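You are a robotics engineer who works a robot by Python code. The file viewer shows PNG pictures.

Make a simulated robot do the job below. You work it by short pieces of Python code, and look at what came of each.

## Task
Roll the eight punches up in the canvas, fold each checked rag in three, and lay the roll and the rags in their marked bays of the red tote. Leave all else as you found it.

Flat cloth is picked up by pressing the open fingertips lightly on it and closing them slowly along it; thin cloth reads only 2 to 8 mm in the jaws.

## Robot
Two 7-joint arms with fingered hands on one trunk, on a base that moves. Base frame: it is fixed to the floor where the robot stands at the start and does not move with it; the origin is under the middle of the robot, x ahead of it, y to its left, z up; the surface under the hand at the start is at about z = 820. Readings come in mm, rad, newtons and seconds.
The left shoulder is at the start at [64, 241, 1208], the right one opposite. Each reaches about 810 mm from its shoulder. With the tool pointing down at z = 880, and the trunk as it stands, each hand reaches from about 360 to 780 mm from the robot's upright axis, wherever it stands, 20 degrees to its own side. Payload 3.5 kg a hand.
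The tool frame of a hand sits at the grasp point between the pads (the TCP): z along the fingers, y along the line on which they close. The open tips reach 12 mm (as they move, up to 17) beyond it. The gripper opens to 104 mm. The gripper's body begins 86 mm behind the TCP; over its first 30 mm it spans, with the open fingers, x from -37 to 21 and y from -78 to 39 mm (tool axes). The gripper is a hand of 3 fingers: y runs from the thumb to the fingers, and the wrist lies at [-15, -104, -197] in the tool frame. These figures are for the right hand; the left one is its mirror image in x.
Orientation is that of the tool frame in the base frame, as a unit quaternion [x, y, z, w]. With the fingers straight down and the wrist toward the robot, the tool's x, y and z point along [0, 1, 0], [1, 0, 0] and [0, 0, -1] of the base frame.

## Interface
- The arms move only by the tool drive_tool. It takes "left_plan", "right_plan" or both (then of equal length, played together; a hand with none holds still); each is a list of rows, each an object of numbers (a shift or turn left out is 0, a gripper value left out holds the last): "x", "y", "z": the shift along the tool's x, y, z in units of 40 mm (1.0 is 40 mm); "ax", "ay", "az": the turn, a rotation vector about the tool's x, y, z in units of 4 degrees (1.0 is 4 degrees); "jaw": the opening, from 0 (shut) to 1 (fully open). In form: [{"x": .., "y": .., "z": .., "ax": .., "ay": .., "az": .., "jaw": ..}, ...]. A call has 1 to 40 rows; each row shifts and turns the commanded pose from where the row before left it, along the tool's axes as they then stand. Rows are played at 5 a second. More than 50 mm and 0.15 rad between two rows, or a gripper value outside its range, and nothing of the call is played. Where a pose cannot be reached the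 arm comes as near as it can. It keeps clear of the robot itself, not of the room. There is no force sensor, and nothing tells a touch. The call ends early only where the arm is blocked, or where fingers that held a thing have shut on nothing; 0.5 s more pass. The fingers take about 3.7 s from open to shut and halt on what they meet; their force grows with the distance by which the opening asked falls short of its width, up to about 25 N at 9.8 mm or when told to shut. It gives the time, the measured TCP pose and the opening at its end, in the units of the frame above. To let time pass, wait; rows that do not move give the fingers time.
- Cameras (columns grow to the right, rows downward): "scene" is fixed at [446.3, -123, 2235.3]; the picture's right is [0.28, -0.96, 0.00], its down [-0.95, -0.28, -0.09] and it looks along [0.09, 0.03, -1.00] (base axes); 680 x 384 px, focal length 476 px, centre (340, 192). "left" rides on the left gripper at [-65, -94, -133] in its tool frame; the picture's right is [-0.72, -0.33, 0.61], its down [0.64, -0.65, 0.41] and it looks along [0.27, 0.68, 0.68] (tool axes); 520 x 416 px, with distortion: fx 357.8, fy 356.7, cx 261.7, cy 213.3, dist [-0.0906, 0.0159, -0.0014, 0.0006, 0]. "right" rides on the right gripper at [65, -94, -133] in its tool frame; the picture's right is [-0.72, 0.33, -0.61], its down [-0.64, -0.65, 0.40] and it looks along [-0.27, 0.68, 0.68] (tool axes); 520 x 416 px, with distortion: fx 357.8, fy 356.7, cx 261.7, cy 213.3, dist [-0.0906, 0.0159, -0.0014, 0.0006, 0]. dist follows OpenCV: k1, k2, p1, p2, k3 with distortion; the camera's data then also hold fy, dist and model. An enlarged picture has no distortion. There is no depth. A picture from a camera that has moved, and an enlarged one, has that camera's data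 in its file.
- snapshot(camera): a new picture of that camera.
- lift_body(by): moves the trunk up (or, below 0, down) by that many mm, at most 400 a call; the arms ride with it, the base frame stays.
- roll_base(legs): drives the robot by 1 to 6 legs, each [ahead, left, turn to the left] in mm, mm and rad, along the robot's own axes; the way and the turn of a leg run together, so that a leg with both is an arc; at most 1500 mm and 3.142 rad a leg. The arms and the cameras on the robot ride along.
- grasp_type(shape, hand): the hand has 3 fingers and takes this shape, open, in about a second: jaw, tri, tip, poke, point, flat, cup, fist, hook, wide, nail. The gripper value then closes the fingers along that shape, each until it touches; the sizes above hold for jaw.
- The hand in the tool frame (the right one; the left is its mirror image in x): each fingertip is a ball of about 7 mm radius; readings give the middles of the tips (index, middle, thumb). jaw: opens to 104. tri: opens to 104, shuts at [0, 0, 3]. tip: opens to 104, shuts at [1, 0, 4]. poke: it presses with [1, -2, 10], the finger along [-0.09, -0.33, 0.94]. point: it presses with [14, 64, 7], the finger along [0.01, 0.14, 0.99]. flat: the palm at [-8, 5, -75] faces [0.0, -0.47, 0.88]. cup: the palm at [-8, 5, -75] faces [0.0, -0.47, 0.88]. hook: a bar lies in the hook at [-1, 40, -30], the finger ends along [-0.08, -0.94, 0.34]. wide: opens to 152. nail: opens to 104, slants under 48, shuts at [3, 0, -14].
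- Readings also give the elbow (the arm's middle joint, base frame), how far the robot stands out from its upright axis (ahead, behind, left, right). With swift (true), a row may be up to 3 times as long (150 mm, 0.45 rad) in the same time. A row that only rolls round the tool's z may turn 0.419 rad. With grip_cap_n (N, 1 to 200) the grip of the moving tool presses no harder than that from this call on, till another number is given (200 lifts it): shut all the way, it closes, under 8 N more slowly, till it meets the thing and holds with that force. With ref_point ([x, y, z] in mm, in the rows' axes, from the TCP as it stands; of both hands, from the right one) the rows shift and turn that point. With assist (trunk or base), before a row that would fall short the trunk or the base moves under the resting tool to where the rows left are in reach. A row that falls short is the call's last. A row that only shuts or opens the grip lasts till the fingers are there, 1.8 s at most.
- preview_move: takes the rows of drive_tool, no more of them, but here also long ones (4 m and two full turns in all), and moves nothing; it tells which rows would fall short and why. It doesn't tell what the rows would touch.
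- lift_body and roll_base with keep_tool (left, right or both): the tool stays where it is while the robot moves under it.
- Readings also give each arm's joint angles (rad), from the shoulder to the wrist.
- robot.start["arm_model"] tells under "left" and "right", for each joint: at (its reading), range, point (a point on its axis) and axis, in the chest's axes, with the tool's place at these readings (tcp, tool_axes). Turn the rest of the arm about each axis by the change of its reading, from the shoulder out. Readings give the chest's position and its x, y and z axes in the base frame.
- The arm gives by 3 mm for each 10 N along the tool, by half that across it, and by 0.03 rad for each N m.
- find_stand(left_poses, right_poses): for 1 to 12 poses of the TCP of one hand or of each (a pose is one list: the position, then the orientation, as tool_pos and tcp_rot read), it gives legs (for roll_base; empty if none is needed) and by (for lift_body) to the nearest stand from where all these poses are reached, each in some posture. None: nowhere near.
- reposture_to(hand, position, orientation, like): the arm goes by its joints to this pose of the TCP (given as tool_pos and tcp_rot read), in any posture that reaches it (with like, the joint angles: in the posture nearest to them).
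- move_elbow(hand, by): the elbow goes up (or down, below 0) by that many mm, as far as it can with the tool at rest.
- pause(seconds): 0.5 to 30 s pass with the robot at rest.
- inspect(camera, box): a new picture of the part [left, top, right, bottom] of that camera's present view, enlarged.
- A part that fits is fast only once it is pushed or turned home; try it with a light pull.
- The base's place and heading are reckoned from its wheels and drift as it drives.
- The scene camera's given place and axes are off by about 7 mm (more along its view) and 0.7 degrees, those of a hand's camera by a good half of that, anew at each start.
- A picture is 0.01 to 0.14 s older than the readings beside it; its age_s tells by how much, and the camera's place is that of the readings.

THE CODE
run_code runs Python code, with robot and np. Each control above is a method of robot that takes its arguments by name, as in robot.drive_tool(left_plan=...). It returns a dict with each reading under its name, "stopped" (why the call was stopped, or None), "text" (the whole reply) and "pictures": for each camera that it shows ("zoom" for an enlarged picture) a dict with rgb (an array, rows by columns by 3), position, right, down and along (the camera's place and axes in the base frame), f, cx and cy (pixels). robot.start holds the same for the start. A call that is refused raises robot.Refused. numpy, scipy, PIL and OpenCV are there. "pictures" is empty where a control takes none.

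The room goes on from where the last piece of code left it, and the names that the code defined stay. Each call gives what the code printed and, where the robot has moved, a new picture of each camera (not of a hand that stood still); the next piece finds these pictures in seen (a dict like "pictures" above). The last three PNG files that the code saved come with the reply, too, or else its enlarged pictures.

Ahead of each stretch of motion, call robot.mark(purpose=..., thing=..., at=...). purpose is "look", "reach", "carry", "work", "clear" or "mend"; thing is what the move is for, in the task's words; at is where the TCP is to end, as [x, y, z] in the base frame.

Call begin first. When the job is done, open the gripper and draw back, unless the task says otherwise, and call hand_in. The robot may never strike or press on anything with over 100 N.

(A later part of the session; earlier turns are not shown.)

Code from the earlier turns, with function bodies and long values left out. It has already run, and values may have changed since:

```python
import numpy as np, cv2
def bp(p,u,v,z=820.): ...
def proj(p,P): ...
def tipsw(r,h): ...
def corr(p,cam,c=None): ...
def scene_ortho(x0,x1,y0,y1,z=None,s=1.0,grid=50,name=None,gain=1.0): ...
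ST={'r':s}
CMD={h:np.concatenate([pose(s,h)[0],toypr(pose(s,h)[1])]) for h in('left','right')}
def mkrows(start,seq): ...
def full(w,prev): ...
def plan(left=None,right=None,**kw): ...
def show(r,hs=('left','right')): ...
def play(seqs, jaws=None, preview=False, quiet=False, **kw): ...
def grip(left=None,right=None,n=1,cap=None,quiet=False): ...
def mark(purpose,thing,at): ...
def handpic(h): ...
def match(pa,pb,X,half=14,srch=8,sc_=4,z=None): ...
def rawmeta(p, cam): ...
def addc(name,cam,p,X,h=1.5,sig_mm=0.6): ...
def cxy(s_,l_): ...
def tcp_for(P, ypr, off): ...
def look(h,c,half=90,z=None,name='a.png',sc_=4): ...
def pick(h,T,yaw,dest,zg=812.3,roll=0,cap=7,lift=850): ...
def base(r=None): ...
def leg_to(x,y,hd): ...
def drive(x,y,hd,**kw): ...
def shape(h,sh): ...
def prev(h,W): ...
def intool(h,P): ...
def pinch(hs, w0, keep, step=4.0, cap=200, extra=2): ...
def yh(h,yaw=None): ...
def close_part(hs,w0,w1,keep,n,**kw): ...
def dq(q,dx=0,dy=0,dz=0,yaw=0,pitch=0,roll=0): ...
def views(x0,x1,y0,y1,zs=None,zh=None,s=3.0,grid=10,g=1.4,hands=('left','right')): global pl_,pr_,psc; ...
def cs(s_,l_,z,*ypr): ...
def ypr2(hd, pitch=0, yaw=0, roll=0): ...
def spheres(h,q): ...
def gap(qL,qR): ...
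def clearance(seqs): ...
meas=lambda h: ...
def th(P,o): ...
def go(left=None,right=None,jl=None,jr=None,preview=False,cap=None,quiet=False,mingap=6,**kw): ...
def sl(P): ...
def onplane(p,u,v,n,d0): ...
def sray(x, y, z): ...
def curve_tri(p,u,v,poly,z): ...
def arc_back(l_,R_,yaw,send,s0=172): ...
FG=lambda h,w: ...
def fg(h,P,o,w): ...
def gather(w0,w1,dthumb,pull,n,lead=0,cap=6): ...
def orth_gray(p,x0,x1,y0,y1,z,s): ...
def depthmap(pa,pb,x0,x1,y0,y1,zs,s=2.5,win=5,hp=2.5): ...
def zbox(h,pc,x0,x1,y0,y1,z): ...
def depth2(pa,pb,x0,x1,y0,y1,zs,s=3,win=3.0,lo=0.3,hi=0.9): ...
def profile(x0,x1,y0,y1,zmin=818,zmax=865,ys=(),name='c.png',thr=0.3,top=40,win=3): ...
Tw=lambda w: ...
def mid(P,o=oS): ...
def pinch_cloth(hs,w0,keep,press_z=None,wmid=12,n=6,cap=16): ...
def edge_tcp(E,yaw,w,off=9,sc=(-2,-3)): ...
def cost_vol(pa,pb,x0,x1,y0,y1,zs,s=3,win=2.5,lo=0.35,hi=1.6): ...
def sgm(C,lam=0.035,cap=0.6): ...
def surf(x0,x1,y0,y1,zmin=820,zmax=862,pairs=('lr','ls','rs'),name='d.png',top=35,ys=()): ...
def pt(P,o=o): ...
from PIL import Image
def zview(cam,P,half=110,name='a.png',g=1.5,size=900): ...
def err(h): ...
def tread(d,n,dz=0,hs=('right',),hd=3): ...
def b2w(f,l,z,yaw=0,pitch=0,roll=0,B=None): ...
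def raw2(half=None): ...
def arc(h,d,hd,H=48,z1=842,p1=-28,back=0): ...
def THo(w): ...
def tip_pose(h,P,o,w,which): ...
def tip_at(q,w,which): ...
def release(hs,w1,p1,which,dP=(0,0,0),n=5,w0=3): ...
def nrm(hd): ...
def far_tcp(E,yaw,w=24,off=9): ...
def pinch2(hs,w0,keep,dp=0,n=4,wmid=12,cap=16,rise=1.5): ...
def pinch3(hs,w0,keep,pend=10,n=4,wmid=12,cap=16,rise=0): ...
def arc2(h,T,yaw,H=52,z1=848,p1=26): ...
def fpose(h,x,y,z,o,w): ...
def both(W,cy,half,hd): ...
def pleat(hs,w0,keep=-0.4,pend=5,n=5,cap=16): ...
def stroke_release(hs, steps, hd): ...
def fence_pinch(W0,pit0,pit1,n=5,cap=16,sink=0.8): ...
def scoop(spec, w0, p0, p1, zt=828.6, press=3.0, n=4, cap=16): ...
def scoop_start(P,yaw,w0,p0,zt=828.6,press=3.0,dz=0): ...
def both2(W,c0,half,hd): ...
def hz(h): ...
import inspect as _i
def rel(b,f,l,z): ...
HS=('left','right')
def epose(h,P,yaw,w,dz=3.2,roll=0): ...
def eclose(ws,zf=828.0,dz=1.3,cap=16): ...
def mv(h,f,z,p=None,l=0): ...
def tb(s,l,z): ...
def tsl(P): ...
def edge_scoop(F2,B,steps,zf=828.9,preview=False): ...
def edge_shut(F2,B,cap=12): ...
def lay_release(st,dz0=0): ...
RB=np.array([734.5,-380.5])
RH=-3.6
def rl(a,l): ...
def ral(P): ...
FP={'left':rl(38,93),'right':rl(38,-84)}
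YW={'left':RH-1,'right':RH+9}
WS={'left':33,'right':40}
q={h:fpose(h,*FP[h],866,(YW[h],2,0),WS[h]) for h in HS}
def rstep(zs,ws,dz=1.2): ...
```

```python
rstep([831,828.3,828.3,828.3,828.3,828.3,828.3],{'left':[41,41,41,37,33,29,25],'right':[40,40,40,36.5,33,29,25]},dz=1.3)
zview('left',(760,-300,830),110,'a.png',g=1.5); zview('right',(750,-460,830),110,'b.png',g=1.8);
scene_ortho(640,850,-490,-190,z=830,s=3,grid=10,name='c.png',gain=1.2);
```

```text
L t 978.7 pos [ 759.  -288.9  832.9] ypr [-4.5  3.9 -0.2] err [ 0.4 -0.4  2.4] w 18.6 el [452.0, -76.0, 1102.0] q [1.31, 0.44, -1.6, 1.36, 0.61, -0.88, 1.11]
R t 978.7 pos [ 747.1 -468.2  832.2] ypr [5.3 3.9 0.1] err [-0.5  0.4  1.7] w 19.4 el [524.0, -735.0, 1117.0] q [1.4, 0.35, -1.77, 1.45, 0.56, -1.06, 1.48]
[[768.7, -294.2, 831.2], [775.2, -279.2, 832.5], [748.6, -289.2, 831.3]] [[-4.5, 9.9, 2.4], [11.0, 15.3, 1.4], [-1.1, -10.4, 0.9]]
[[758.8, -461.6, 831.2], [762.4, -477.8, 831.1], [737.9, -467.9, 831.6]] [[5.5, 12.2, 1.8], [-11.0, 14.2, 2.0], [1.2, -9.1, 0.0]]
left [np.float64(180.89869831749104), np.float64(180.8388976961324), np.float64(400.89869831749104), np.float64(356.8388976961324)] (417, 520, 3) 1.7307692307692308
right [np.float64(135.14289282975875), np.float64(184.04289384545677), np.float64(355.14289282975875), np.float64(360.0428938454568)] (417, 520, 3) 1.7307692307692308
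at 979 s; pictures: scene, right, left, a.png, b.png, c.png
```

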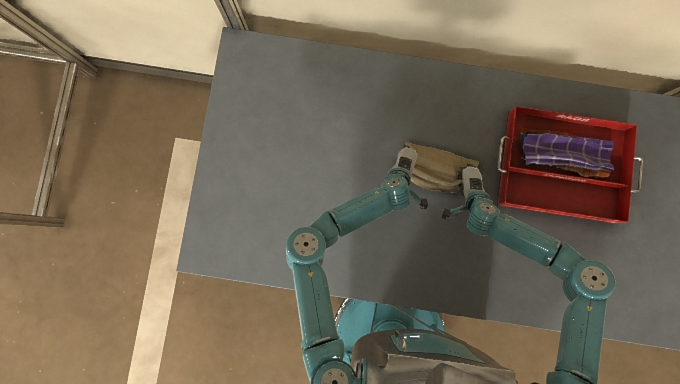

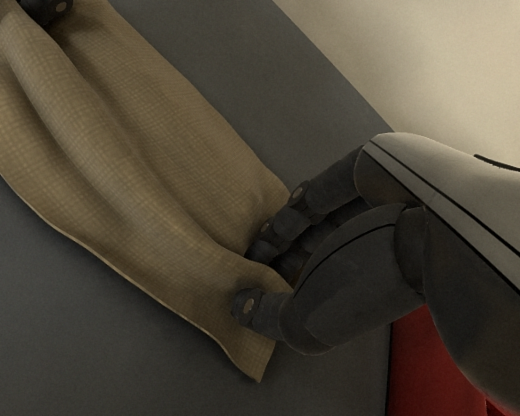

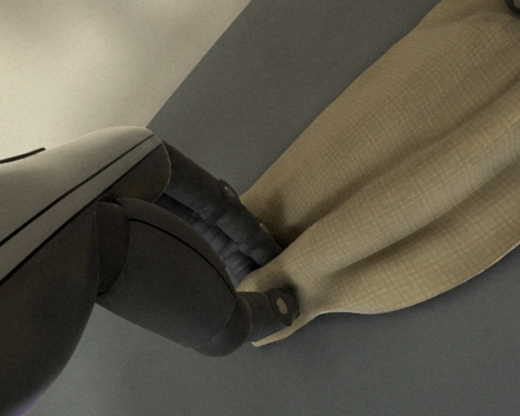

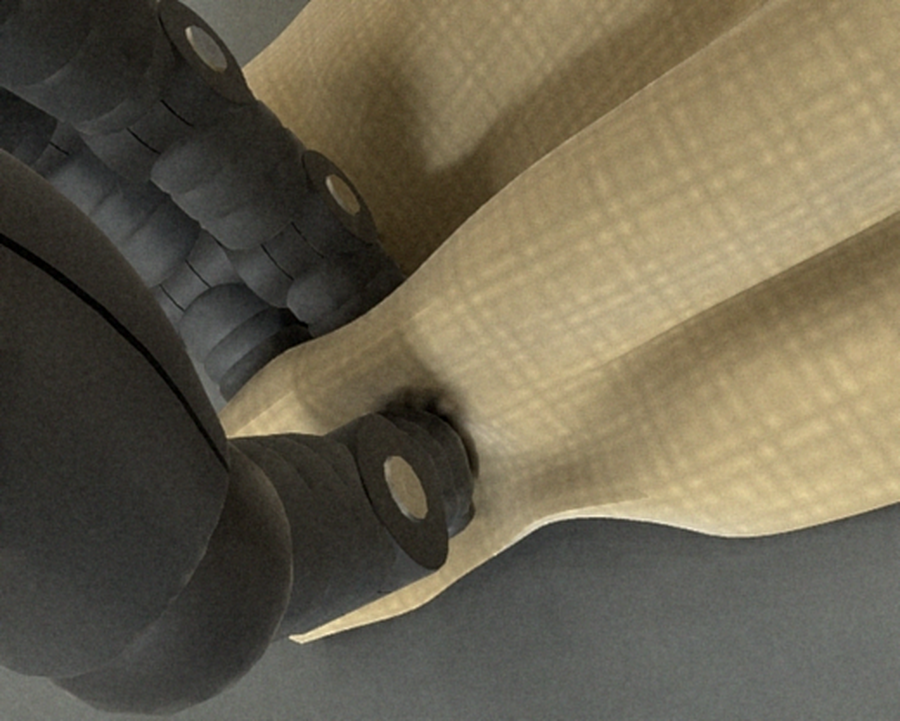

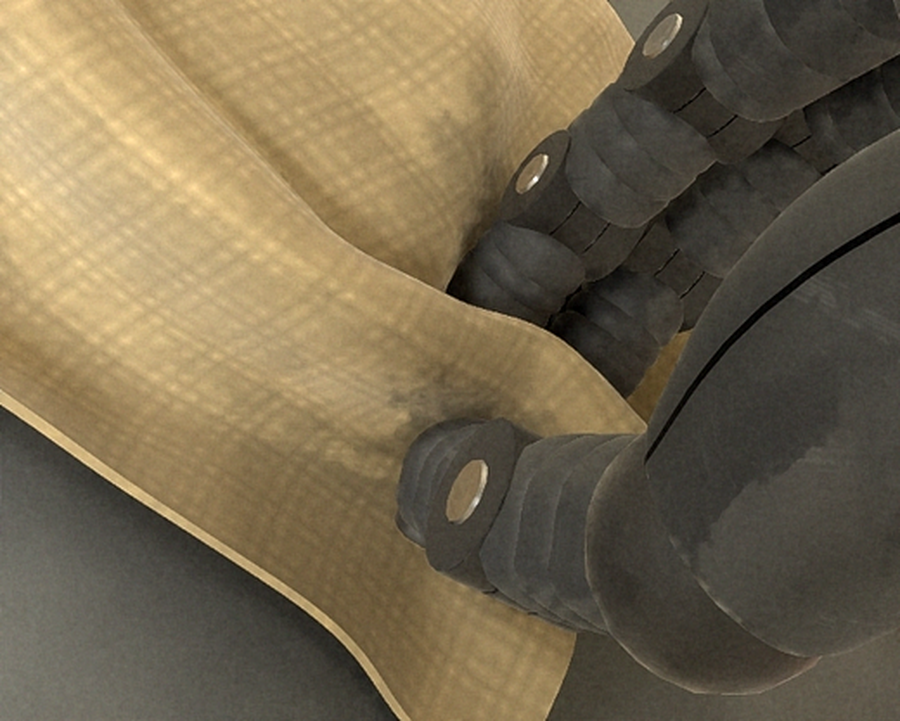

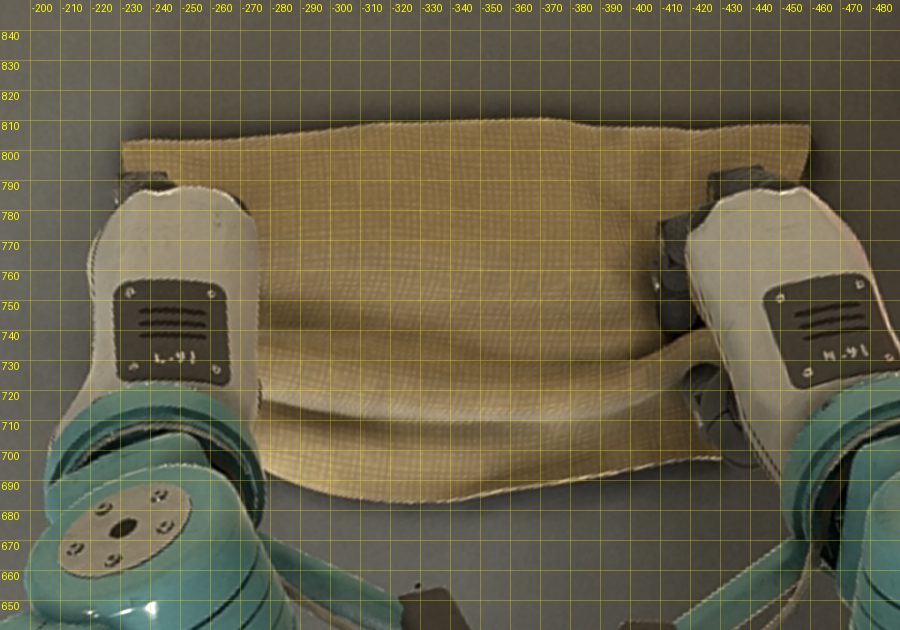

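```python
seqs={h:np.array([epose(h,[*(FP[h]-yh(h)*b),z],YW[h],w,dz) for b,z,w,dz in[(2,828.5,18,2.0),(4,828.8,12,2.4),(5,829,8,2.4),(5,829,8,2.4)]]) for h in HS}
r=play(seqs,{h:{0:0} for h in HS},grip_cap_n=25)
for h in HS: print(np.round(tipsw(r,h),1).tolist(),r[h+'_fingertips'])
mark('carry','canvas roll',tb(-50,45,860))
hd=RH
go([mv('left',3,856)],[mv('right',3,856)],v=6)
for h in HS: print(ST['r'][h+'_fingertips'])
zview('left',(755,-320,835),150,'a.png',g=1.5); zview('right',(745,-440,835),150,'b.png',g=1.8);
scene_ortho(640,850,-490,-190,z=835,s=3,grid=10,name='c.png',gain=1.2);
```

```text
L t 980.5 pos [ 762.1 -288.6  833.5] ypr [-4.5  9.5 -0. ] err [0.2 0.2 2.8] w 5.0 el [444.0, -69.0, 1092.0] q [1.27, 0.47, -1.59, 1.42, 0.44, -0.87, 1.22]
R t 980.5 pos [ 749.9 -467.7  832.4] ypr [ 5.5  9.3 -0.1] err [-0.9  0.6  1.7] w 8.0 el [523.0, -737.0, 1114.0] q [1.39, 0.36, -1.8, 1.49, 0.42, -1.07, 1.59]
[[770.2, -297.3, 830.3], [769.9, -278.6, 832.1], [756.3, -288.5, 831.3]] [[-8.0, 8.1, 4.6], [10.6, 6.7, 2.5], [-0.4, -6.1, 1.2]]
[[759.8, -466.7, 830.7], [758.1, -478.8, 832.6], [745.8, -469.0, 831.6]] [[0.1, 9.5, 3.3], [-11.8, 7.0, 1.0], [-0.9, -4.3, 0.1]]
L t 982.0 pos [ 765.3 -289.3  856.1] ypr [-4.5  9.3  0.1] err [ 0.4 -0.4  0.1] w 0.4 el [449.0, -65.0, 1106.0] q [1.32, 0.48, -1.6, 1.46, 0.49, -0.9, 1.2]
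R t 982.0 pos [ 753.6 -468.2  856.1] ypr [ 5.4  9.1 -0.3] err [-0.2  0.3  0.1] w 4.4 el [525.0, -742.0, 1126.0] q [1.42, 0.38, -1.78, 1.53, 0.46, -1.1, 1.55]
[[-6.9, 7.1, 4.2], [11.6, 5.4, 3.0], [1.7, -5.3, 1.8]]
[[1.1, 10.2, 3.5], [-10.7, 6.5, 2.9], [-0.4, -4.8, 1.3]]
left [np.float64(202.04148257828365), np.float64(153.5376974224796), np.float64(502.04148257828365), np.float64(393.5376974224796)] (417, 520, 3) 1.7307692307692308
right [np.float64(36.11587766726194), np.float64(156.6392541854359), np.float64(336.11587766726194), np.float64(396.6392541854359)] (417, 520, 3) 1.7307692307692308
at 983 s; pictures: scene, right, left, a.png, b.png, c.png
```

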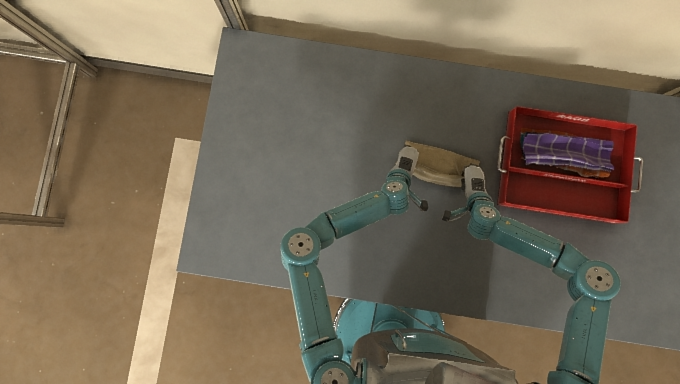

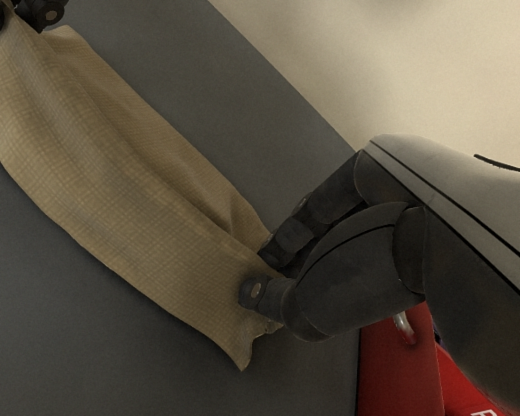

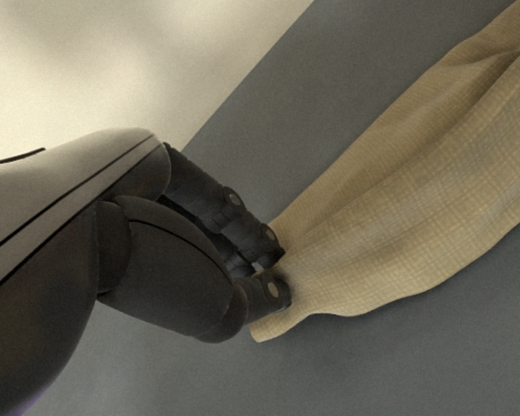

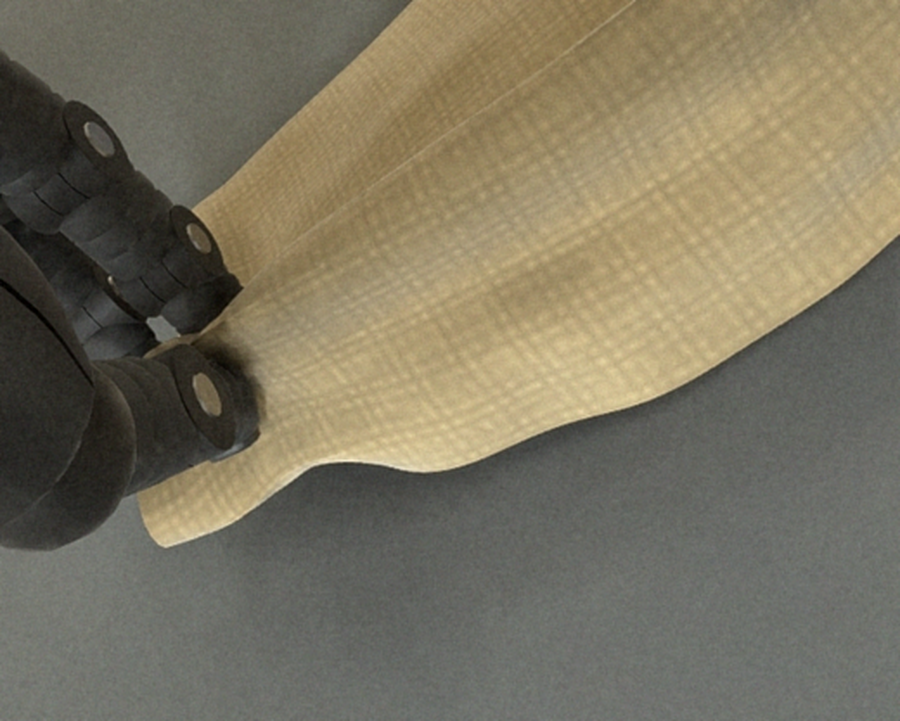

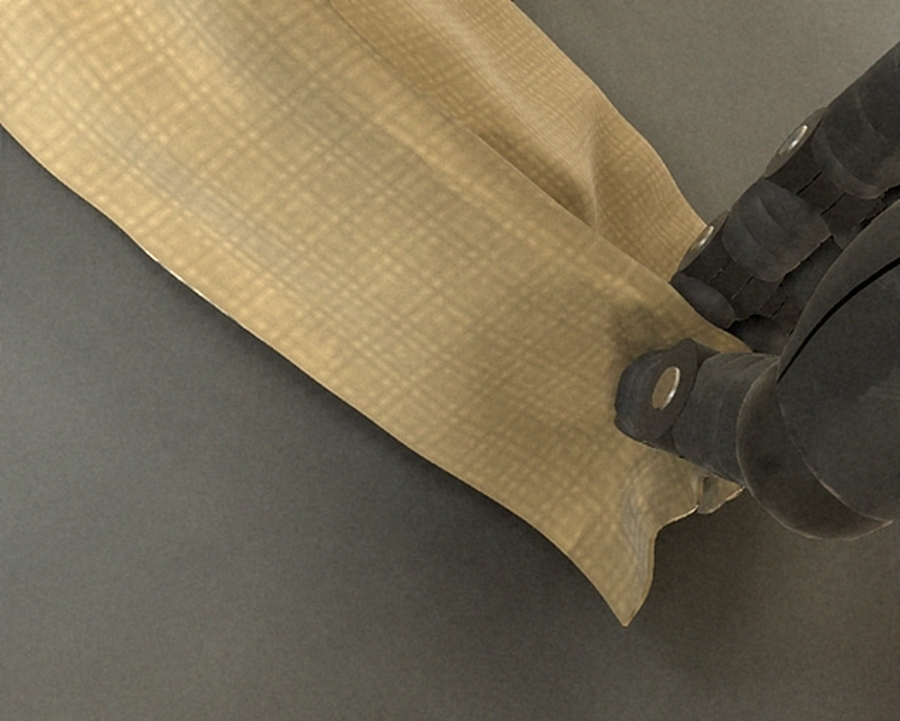

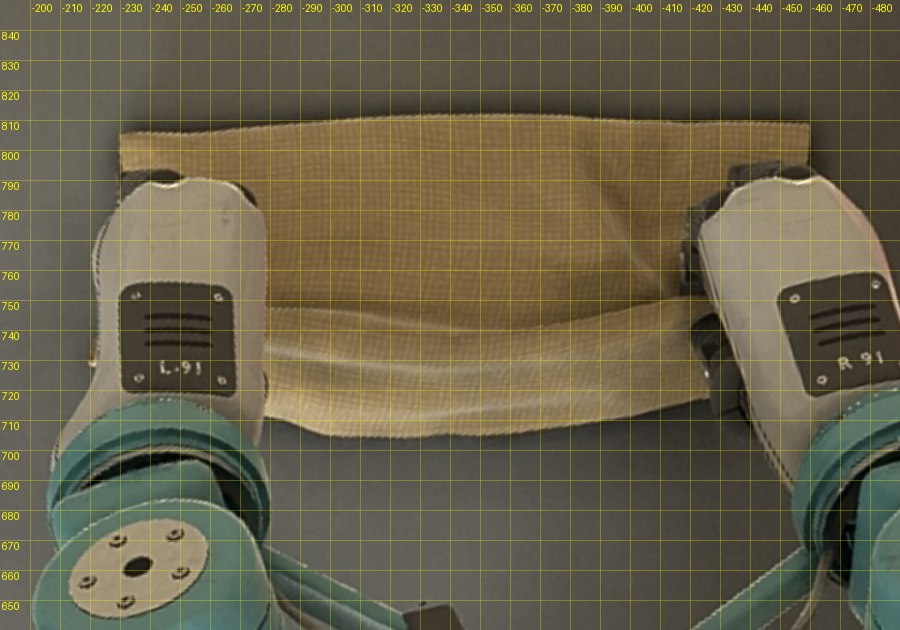

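```python
z=zview('right',(745,-490,835),55,'b.png',g=2.0)
zl_=zview('left',(755,-275,838),55,'a.png',g=1.6)
p=corr(robot.snapshot(camera='right')['pictures']['right'],'right')
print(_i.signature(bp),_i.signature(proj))
for P in ([728,-500,824],[735,-500,830],[745,-500,840],[750,-497,850],[735,-495,850]): print(P,np.round(proj(z,[P])[0]*900/520))
scene_ortho(690,830,-490,-390,z=835,s=6,grid=10,name='c.png',gain=1.6);
```

```text
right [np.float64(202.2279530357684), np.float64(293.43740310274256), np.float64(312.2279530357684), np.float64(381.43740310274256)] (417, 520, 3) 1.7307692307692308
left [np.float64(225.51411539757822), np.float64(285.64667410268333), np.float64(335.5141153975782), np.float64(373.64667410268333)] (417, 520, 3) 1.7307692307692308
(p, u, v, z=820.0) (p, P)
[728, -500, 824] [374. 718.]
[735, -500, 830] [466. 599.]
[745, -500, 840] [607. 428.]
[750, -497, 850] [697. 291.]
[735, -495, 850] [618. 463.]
at 987 s; pictures: b.png, a.png, c.png
```

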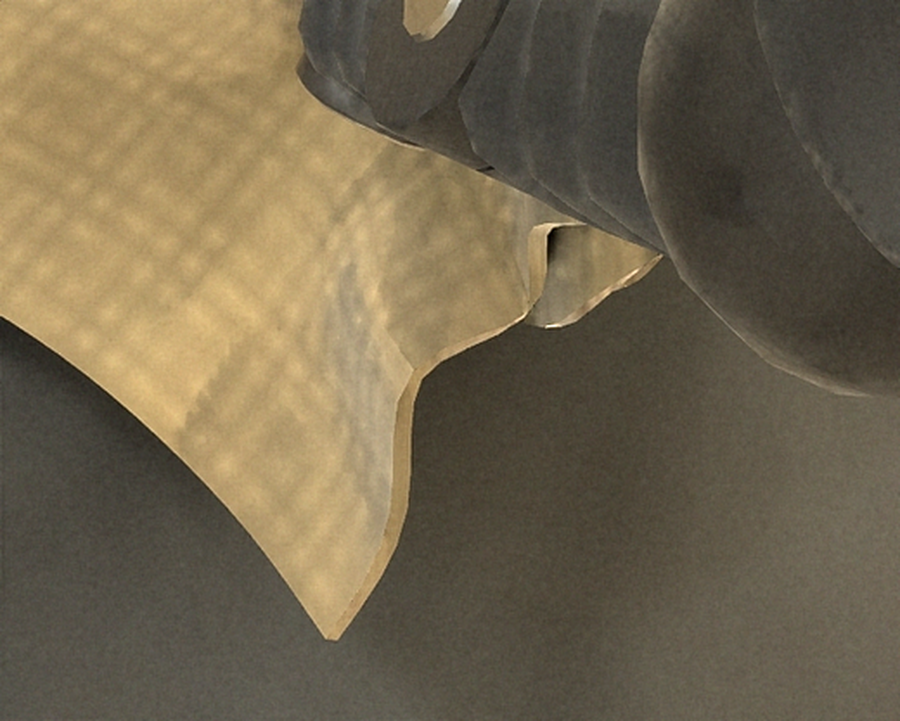

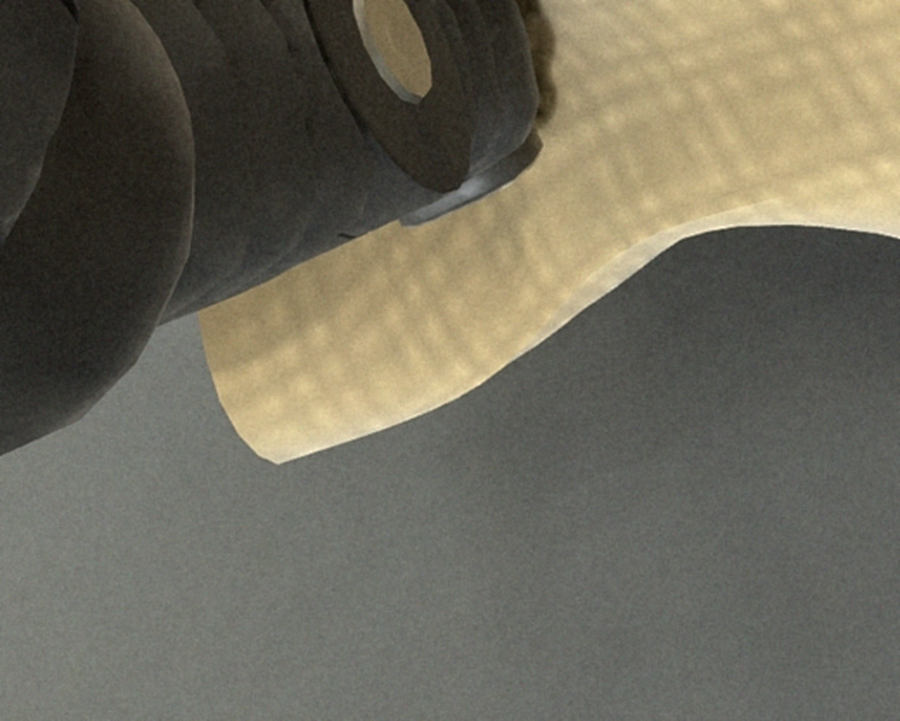

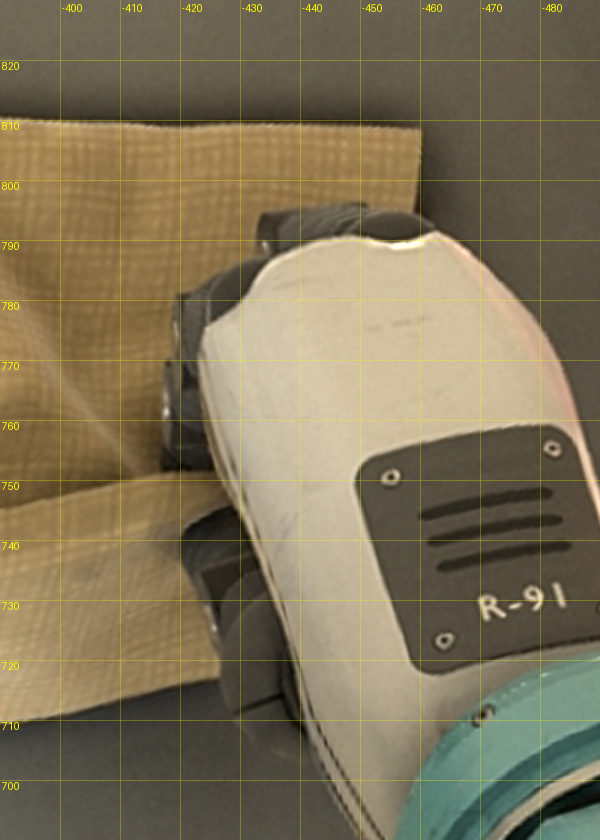

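```python
for uv in [(545,325),(660,257),(333,638),(540,230)]:
    print(uv,[np.round(bp(z,uv[0]*520/900,uv[1]*520/900,zz),0).tolist() for zz in (824,832,840,848,856)])
for uv in [(278,462),(685,238)]:
    print('L',uv,[np.round(bp(zl_,uv[0]*520/900,uv[1]*520/900,zz),0).tolist() for zz in (824,832,840,848,856)])
zview('right',(760,-300,840),70,'a.png',g=1.7); zview('left',(750,-455,835),80,'b.png',g=1.7);
```

```text
(545, 325) [[762.0, -502.0, 824.0], [755.0, -498.0, 832.0], [748.0, -493.0, 840.0], [741.0, -488.0, 848.0], [734.0, -483.0, 856.0]]
(660, 257) [[775.0, -510.0, 824.0], [767.0, -505.0, 832.0], [760.0, -500.0, 840.0], [752.0, -495.0, 848.0], [744.0, -490.0, 856.0]]
(333, 638) [[731.0, -495.0, 824.0], [725.0, -491.0, 832.0], [720.0, -486.0, 840.0], [715.0, -482.0, 848.0], [709.0, -478.0, 856.0]]
(540, 230) [[769.0, -499.0, 824.0], [761.0, -495.0, 832.0], [754.0, -490.0, 840.0], [747.0, -485.0, 848.0], [739.0, -481.0, 856.0]]
L (278, 462) [[770.0, -252.0, 824.0], [763.0, -257.0, 832.0], [756.0, -262.0, 840.0], [750.0, -267.0, 848.0], [743.0, -272.0, 856.0]]
L (685, 238) [[761.0, -287.0, 824.0], [755.0, -290.0, 832.0], [749.0, -293.0, 840.0], [743.0, -296.0, 848.0], [736.0, -300.0, 856.0]]
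right [0, np.float64(2.3646620238314995), np.float64(63.47631460893365), np.float64(114.3646620238315)] (417, 520, 3) 1.7307692307692308
left [np.float64(513.4126903175393), 0, 520, np.float64(127.87363408903454)] (417, 520, 3) 1.7307692307692308
at 991 s; pictures: a.png, b.png
```

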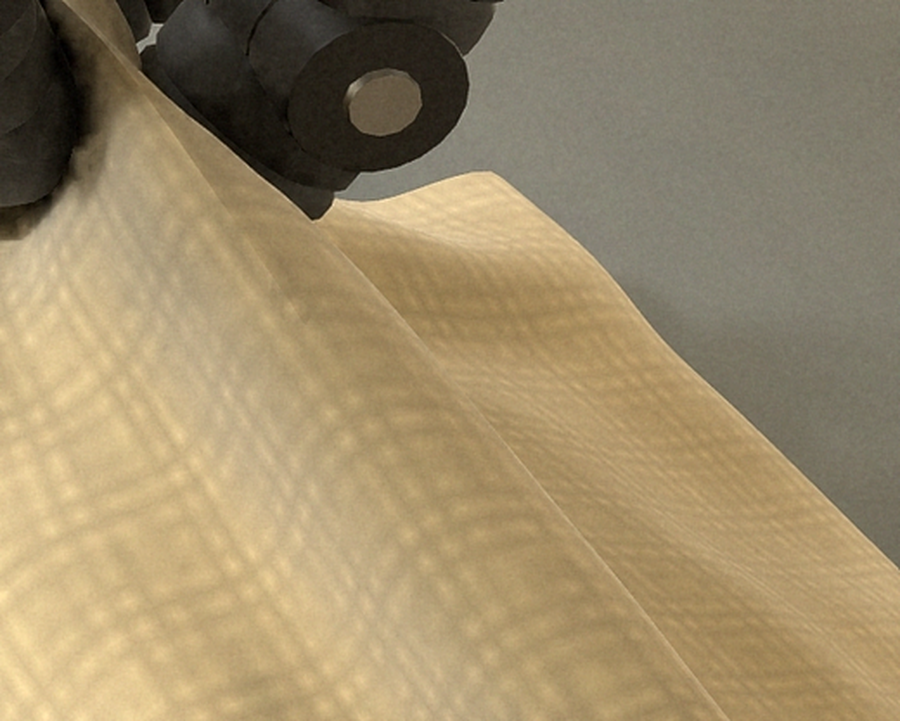

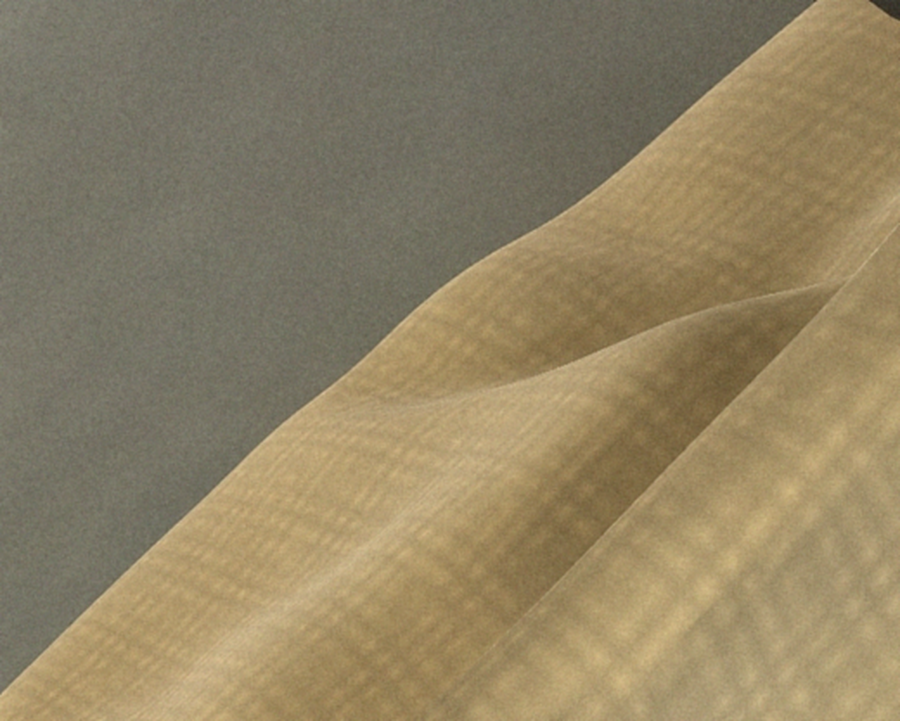

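```python
go([mv('left',10,882)],[mv('right',10,882)],v=6)
for h in HS: print(ST['r'][h+'_fingertips'])
zl_=zview('left',(765,-320,845),150,'a.png',g=1.5); z=zview('right',(755,-440,845),150,'b.png',g=1.8);
scene_ortho(640,850,-490,-190,z=840,s=3,grid=10,name='c.png',gain=1.2);
```

```text
L t 995.3 pos [ 775.6 -289.9  881.7] ypr [-4.5  9.2  0.1] err [ 0.7 -0.3 -0.3] w 0.4 el [454.0, -66.0, 1118.0] q [1.37, 0.48, -1.57, 1.45, 0.56, -0.92, 1.15]
R t 995.3 pos [ 763.9 -468.7  881.6] ypr [ 5.4  8.9 -0.1] err [ 0.1  0.4 -0.4] w 4.4 el [528.0, -744.0, 1138.0] q [1.47, 0.39, -1.74, 1.54, 0.52, -1.12, 1.5]
[[-6.9, 7.1, 4.2], [11.6, 5.4, 3.0], [1.7, -5.3, 1.8]]
[[1.0, 9.7, 3.0], [-10.7, 6.5, 2.9], [-0.4, -4.8, 1.3]]
left [np.float64(217.61754588670158), np.float64(166.8270256061802), np.float64(517.6175458867016), np.float64(406.8270256061802)] (417, 520, 3) 1.7307692307692308
right [np.float64(19.732946739304396), np.float64(167.97628776701822), np.float64(319.7329467393044), np.float64(407.9762877670182)] (417, 520, 3) 1.7307692307692308
at 995 s; pictures: scene, right, left, a.png, b.png, c.png
```

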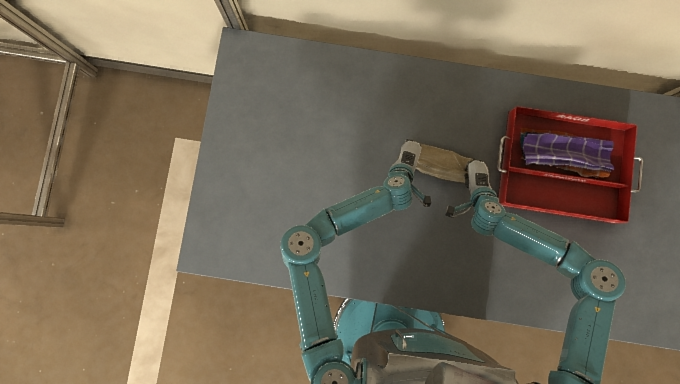

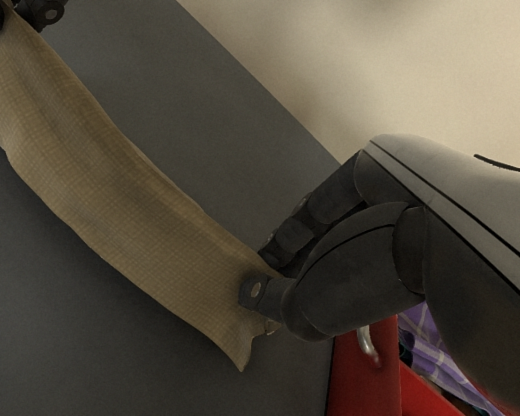

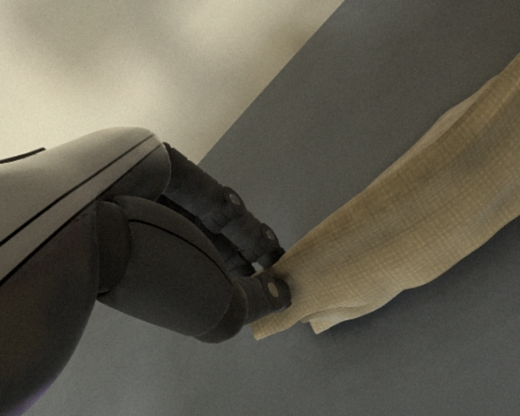

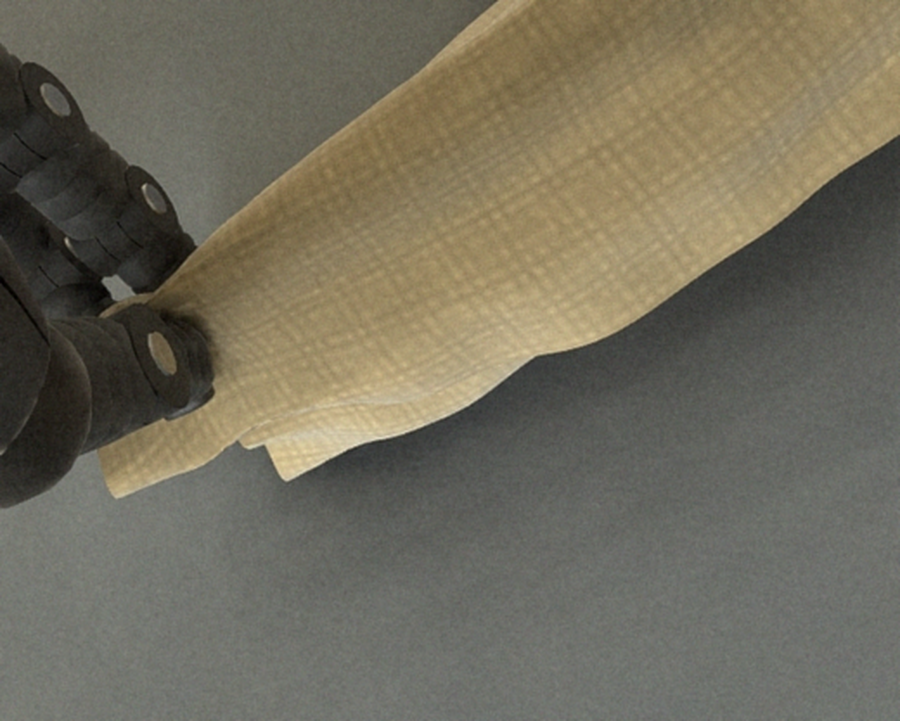

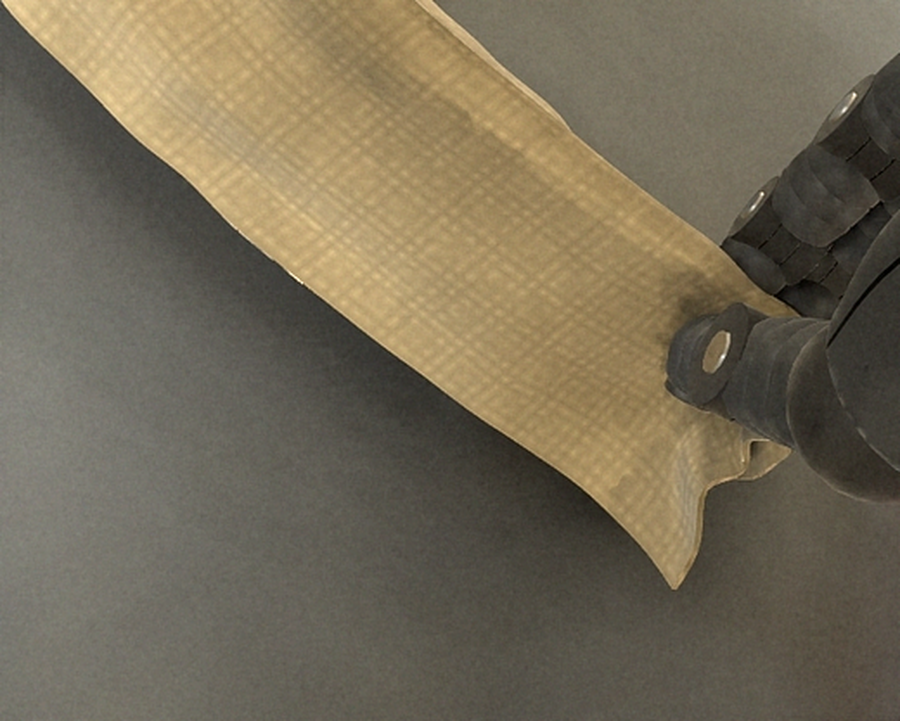

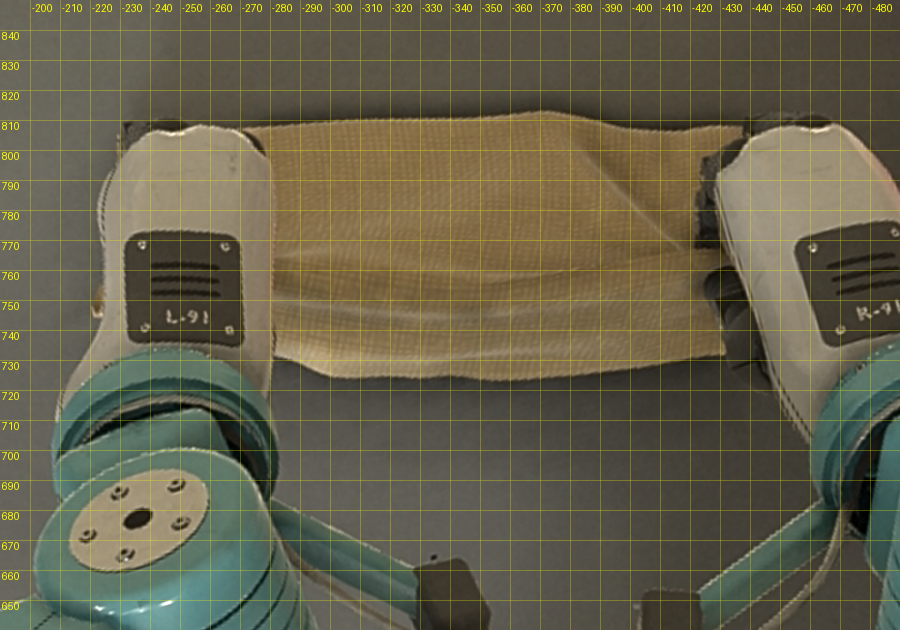

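```python
for uv in [(288,480),(245,447),(400,435),(535,357),(118,497)]:
    print('L',uv,[np.round(bp(zl_,uv[0]*520/900,uv[1]*520/900,zz),0).tolist() for zz in (824,832,840,850,865)])
zl2=zview('left',(772,-290,835),55,'a.png',g=1.6)
zr2=zview('right',(765,-330,835),70,'b.png',g=1.8)
scene_ortho(700,840,-300,-200,z=835,s=6,grid=10,name='c.png',gain=1.6);
```

```text
L (288, 480) [[778.0, -276.0, 824.0], [772.0, -279.0, 832.0], [767.0, -283.0, 840.0], [760.0, -287.0, 850.0], [749.0, -292.0, 865.0]]
L (245, 447) [[791.0, -271.0, 824.0], [785.0, -274.0, 832.0], [779.0, -278.0, 840.0], [771.0, -282.0, 850.0], [759.0, -288.0, 865.0]]
L (400, 435) [[769.0, -301.0, 824.0], [764.0, -303.0, 832.0], [759.0, -305.0, 840.0], [752.0, -308.0, 850.0], [743.0, -312.0, 865.0]]
L (535, 357) [[764.0, -331.0, 824.0], [759.0, -332.0, 832.0], [754.0, -332.0, 840.0], [748.0, -333.0, 850.0], [739.0, -334.0, 865.0]]
L (118, 497) [[804.0, -236.0, 824.0], [797.0, -241.0, 832.0], [790.0, -246.0, 840.0], [782.0, -252.0, 850.0], [769.0, -262.0, 865.0]]
left [np.float64(273.49987571250585), np.float64(276.1999309754347), np.float64(383.49987571250585), np.float64(364.1999309754347)] (417, 520, 3) 1.7307692307692308
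right [0, np.float64(88.92125391593197), np.float64(84.98567980380699), np.float64(200.92125391593197)] (417, 520, 3) 1.7307692307692308
at 995 s; pictures: a.png, b.png, c.png
```

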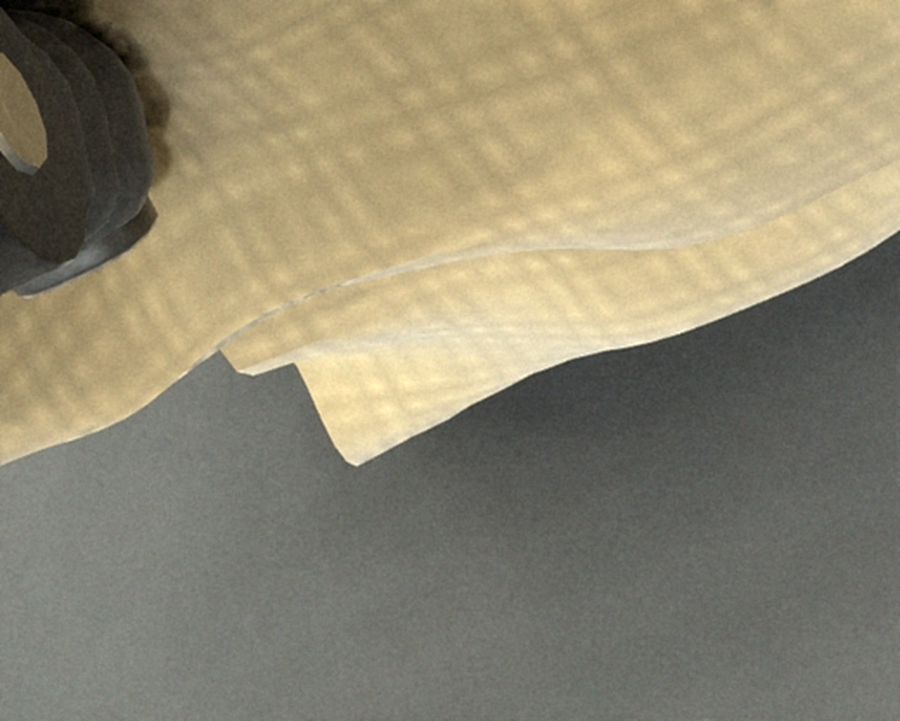

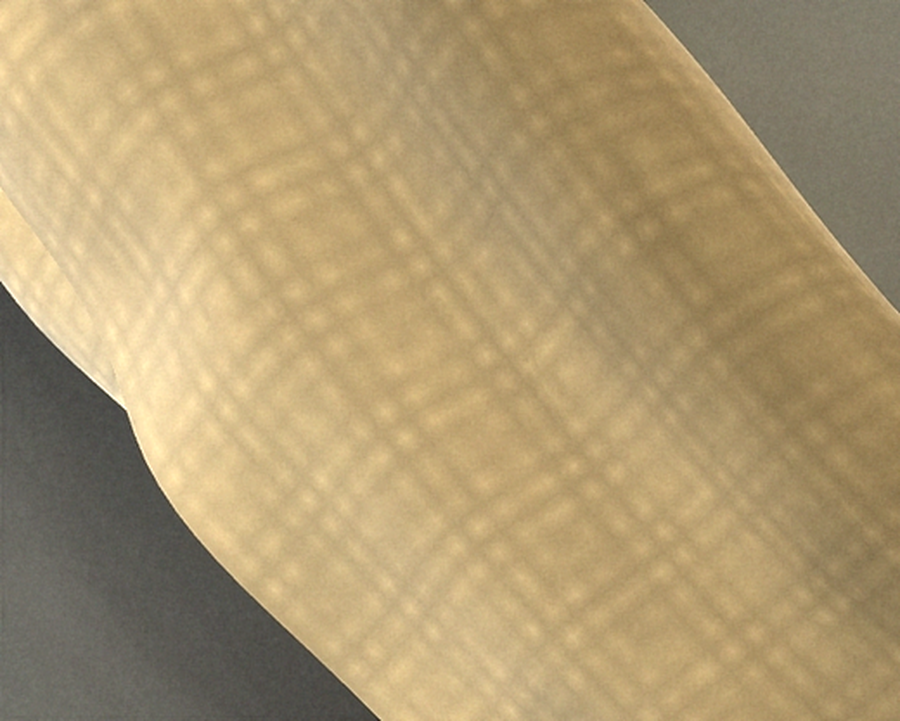

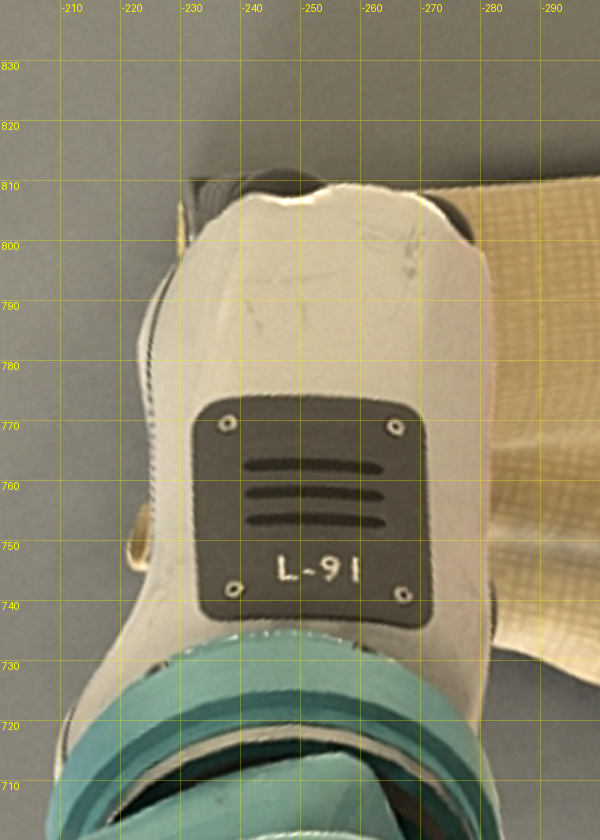

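```python
mark('mend','canvas roll: grip the left end anew',(778,-291,832))
FL=np.array([798.,-292.5]); yw=YW['left']
P0=tip_at(CMD['left'],3,'f'); print(P0)
st=[(0.1,873,0,9),(0.3,866,8,8),(0.55,859,14,7),(0.8,852,20,6),(0.95,845,26,5),(1,839,30,4),(1,834,30,3.5),(1,830,30,3.3),(1,828.5,30,3.3)]
S=[fpose('left',*(P0[:2]+(FL-P0[:2])*f),z,(yw,p,0),max(w,3)) for f,z,w,p in st]
r=play({'left':np.array(S)},{'left':{k:s[2] for k,s in enumerate(st) if 0<k<6}},grip_cap_n=25)
print(np.round(tipsw(r,'left'),1).tolist(),r['left_fingertips'])
zview('left',(780,-310,835),120,'a.png',g=1.5); zview('right',(770,-340,840),110,'b.png',g=1.8);
scene_ortho(640,850,-490,-190,z=840,s=3,grid=10,name='c.png',gain=1.2);
```

```text
[ 783.8 -290.3  879.9]
L t 997.6 pos [ 777.1 -291.6  835.9] ypr [-4.5  3.3 -0.1] err [ 1.2 -0.9  5.2] w 31.6 el [461.0, -91.0, 1107.0] q [1.34, 0.39, -1.61, 1.25, 0.69, -0.85, 1.05]
[[799.2, -299.0, 833.2], [800.6, -281.9, 833.6], [754.7, -290.5, 832.2]] [[-5.7, 22.4, 4.0], [11.5, 22.5, 3.6], [-0.6, -22.6, 2.4]]
left [np.float64(177.63405657747586), np.float64(158.8361956579941), np.float64(417.63405657747586), np.float64(350.8361956579941)] (417, 520, 3) 1.7307692307692308
right [0, np.float64(60.41668274209016), np.float64(149.90270105101388), np.float64(236.41668274209016)] (417, 520, 3) 1.7307692307692308
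Traceback (most recent call last):
  File "code357", line 9, in <module>
    scene_ortho(640,850,-490,-190,z=840,s=3,grid=10,name='c.png',gain=1.2);
    ~~~~~~~~~~~^^^^^^^^^^^^^^^^^^^^^^^^^^^^^^^^^^^^^^^^^^^^^^^^^^^^^^^^^^^
  File "code8", line 4, in scene_ortho
    scc=corr(meta(P0['scene']),'scene')
                  ~~^^^^^^^^^
IndexError: only integers, slices (`:`), ellipsis (`...`), numpy.newaxis (`None`) and integer or boolean arrays are valid indices
at 998 s; pictures: scene, left, a.png, b.png
```

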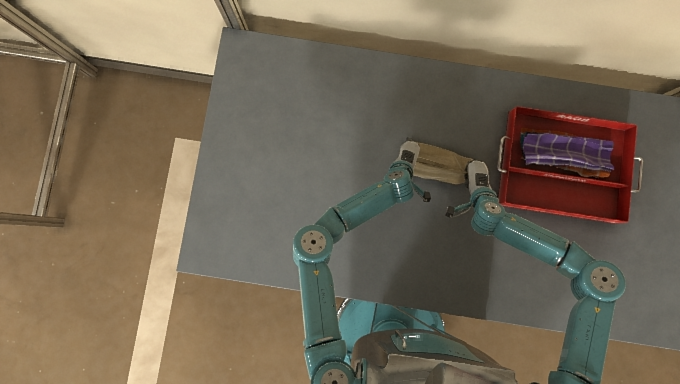

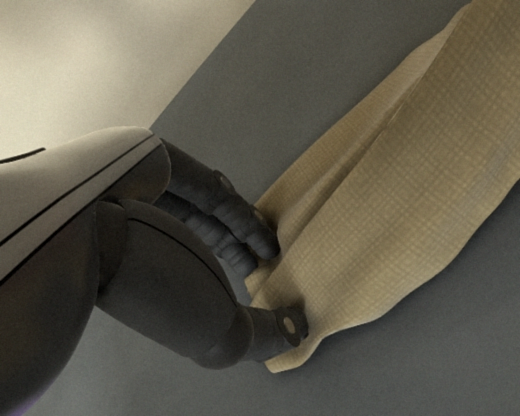

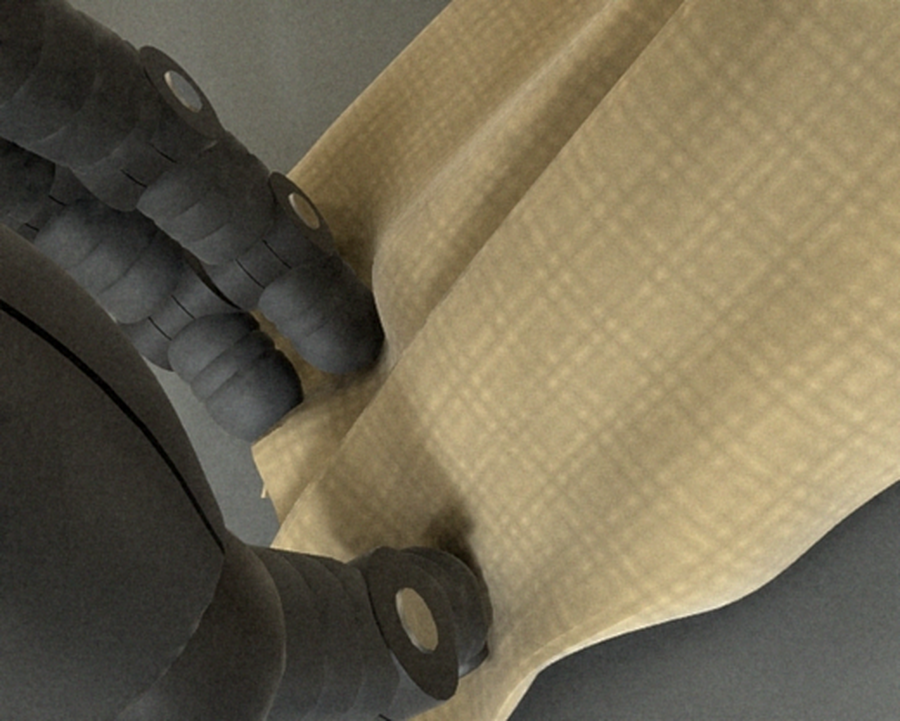

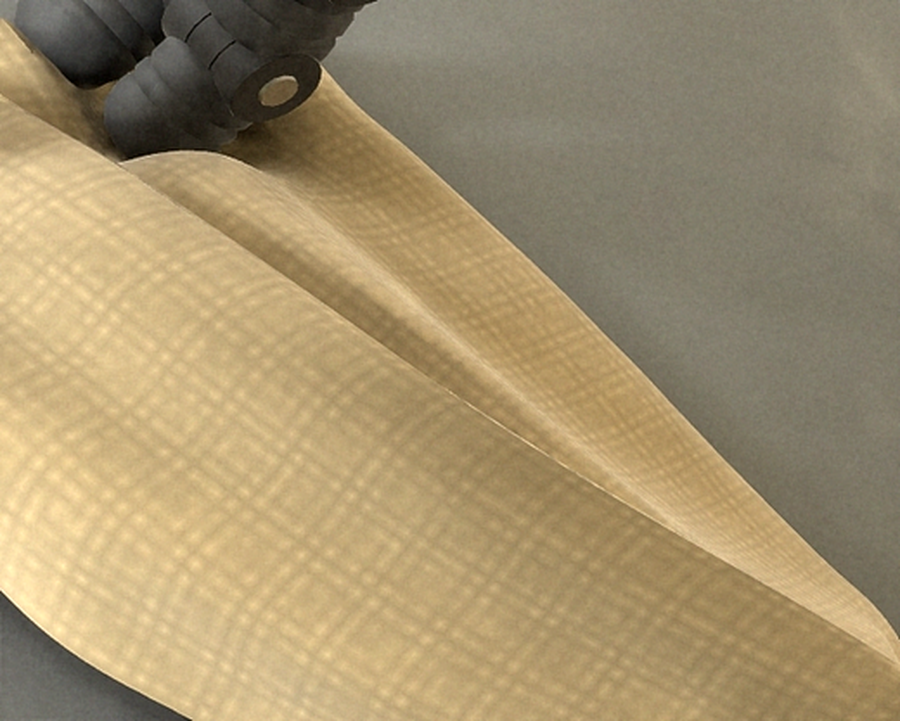

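```python
P0=robot.start['pictures']
st=[(830.5,-2,33),(830.5,-4,38),(830.5,-3,44),(830.5,1,44),(830.3,4.5,44),(830.3,4.5,44)]
r=play({'left':np.array([fpose('left',*FL,z,(yw,p,0),w) for z,p,w in st])},{'left':{k:s[2] for k,s in enumerate(st) if k<3}},grip_cap_n=25)
print(np.round(tipsw(r,'left'),1).tolist(),r['left_fingertips'])
zview('left',(770,-310,835),120,'a.png',g=1.5)
scene_ortho(640,850,-490,-190,z=840,s=3,grid=10,name='c.png',gain=1.2);
```

```text
L t 999.3 pos [ 769.2 -291.1  835. ] ypr [-4.5  4.4 -0.2] err [ 0.3 -0.9  3.5] w 40.4 el [456.0, -82.0, 1103.0] q [1.32, 0.42, -1.61, 1.32, 0.63, -0.86, 1.1]
[[797.0, -299.9, 833.3], [797.2, -282.6, 832.5], [745.9, -289.1, 830.7]] [[-6.6, 28.2, 3.9], [10.7, 27.0, 4.6], [0.2, -23.6, 2.5]]
left [np.float64(179.0242987971651), np.float64(160.35932033970425), np.float64(419.0242987971651), np.float64(352.35932033970425)] (417, 520, 3) 1.7307692307692308
at 999 s; pictures: scene, left, a.png, c.png
```

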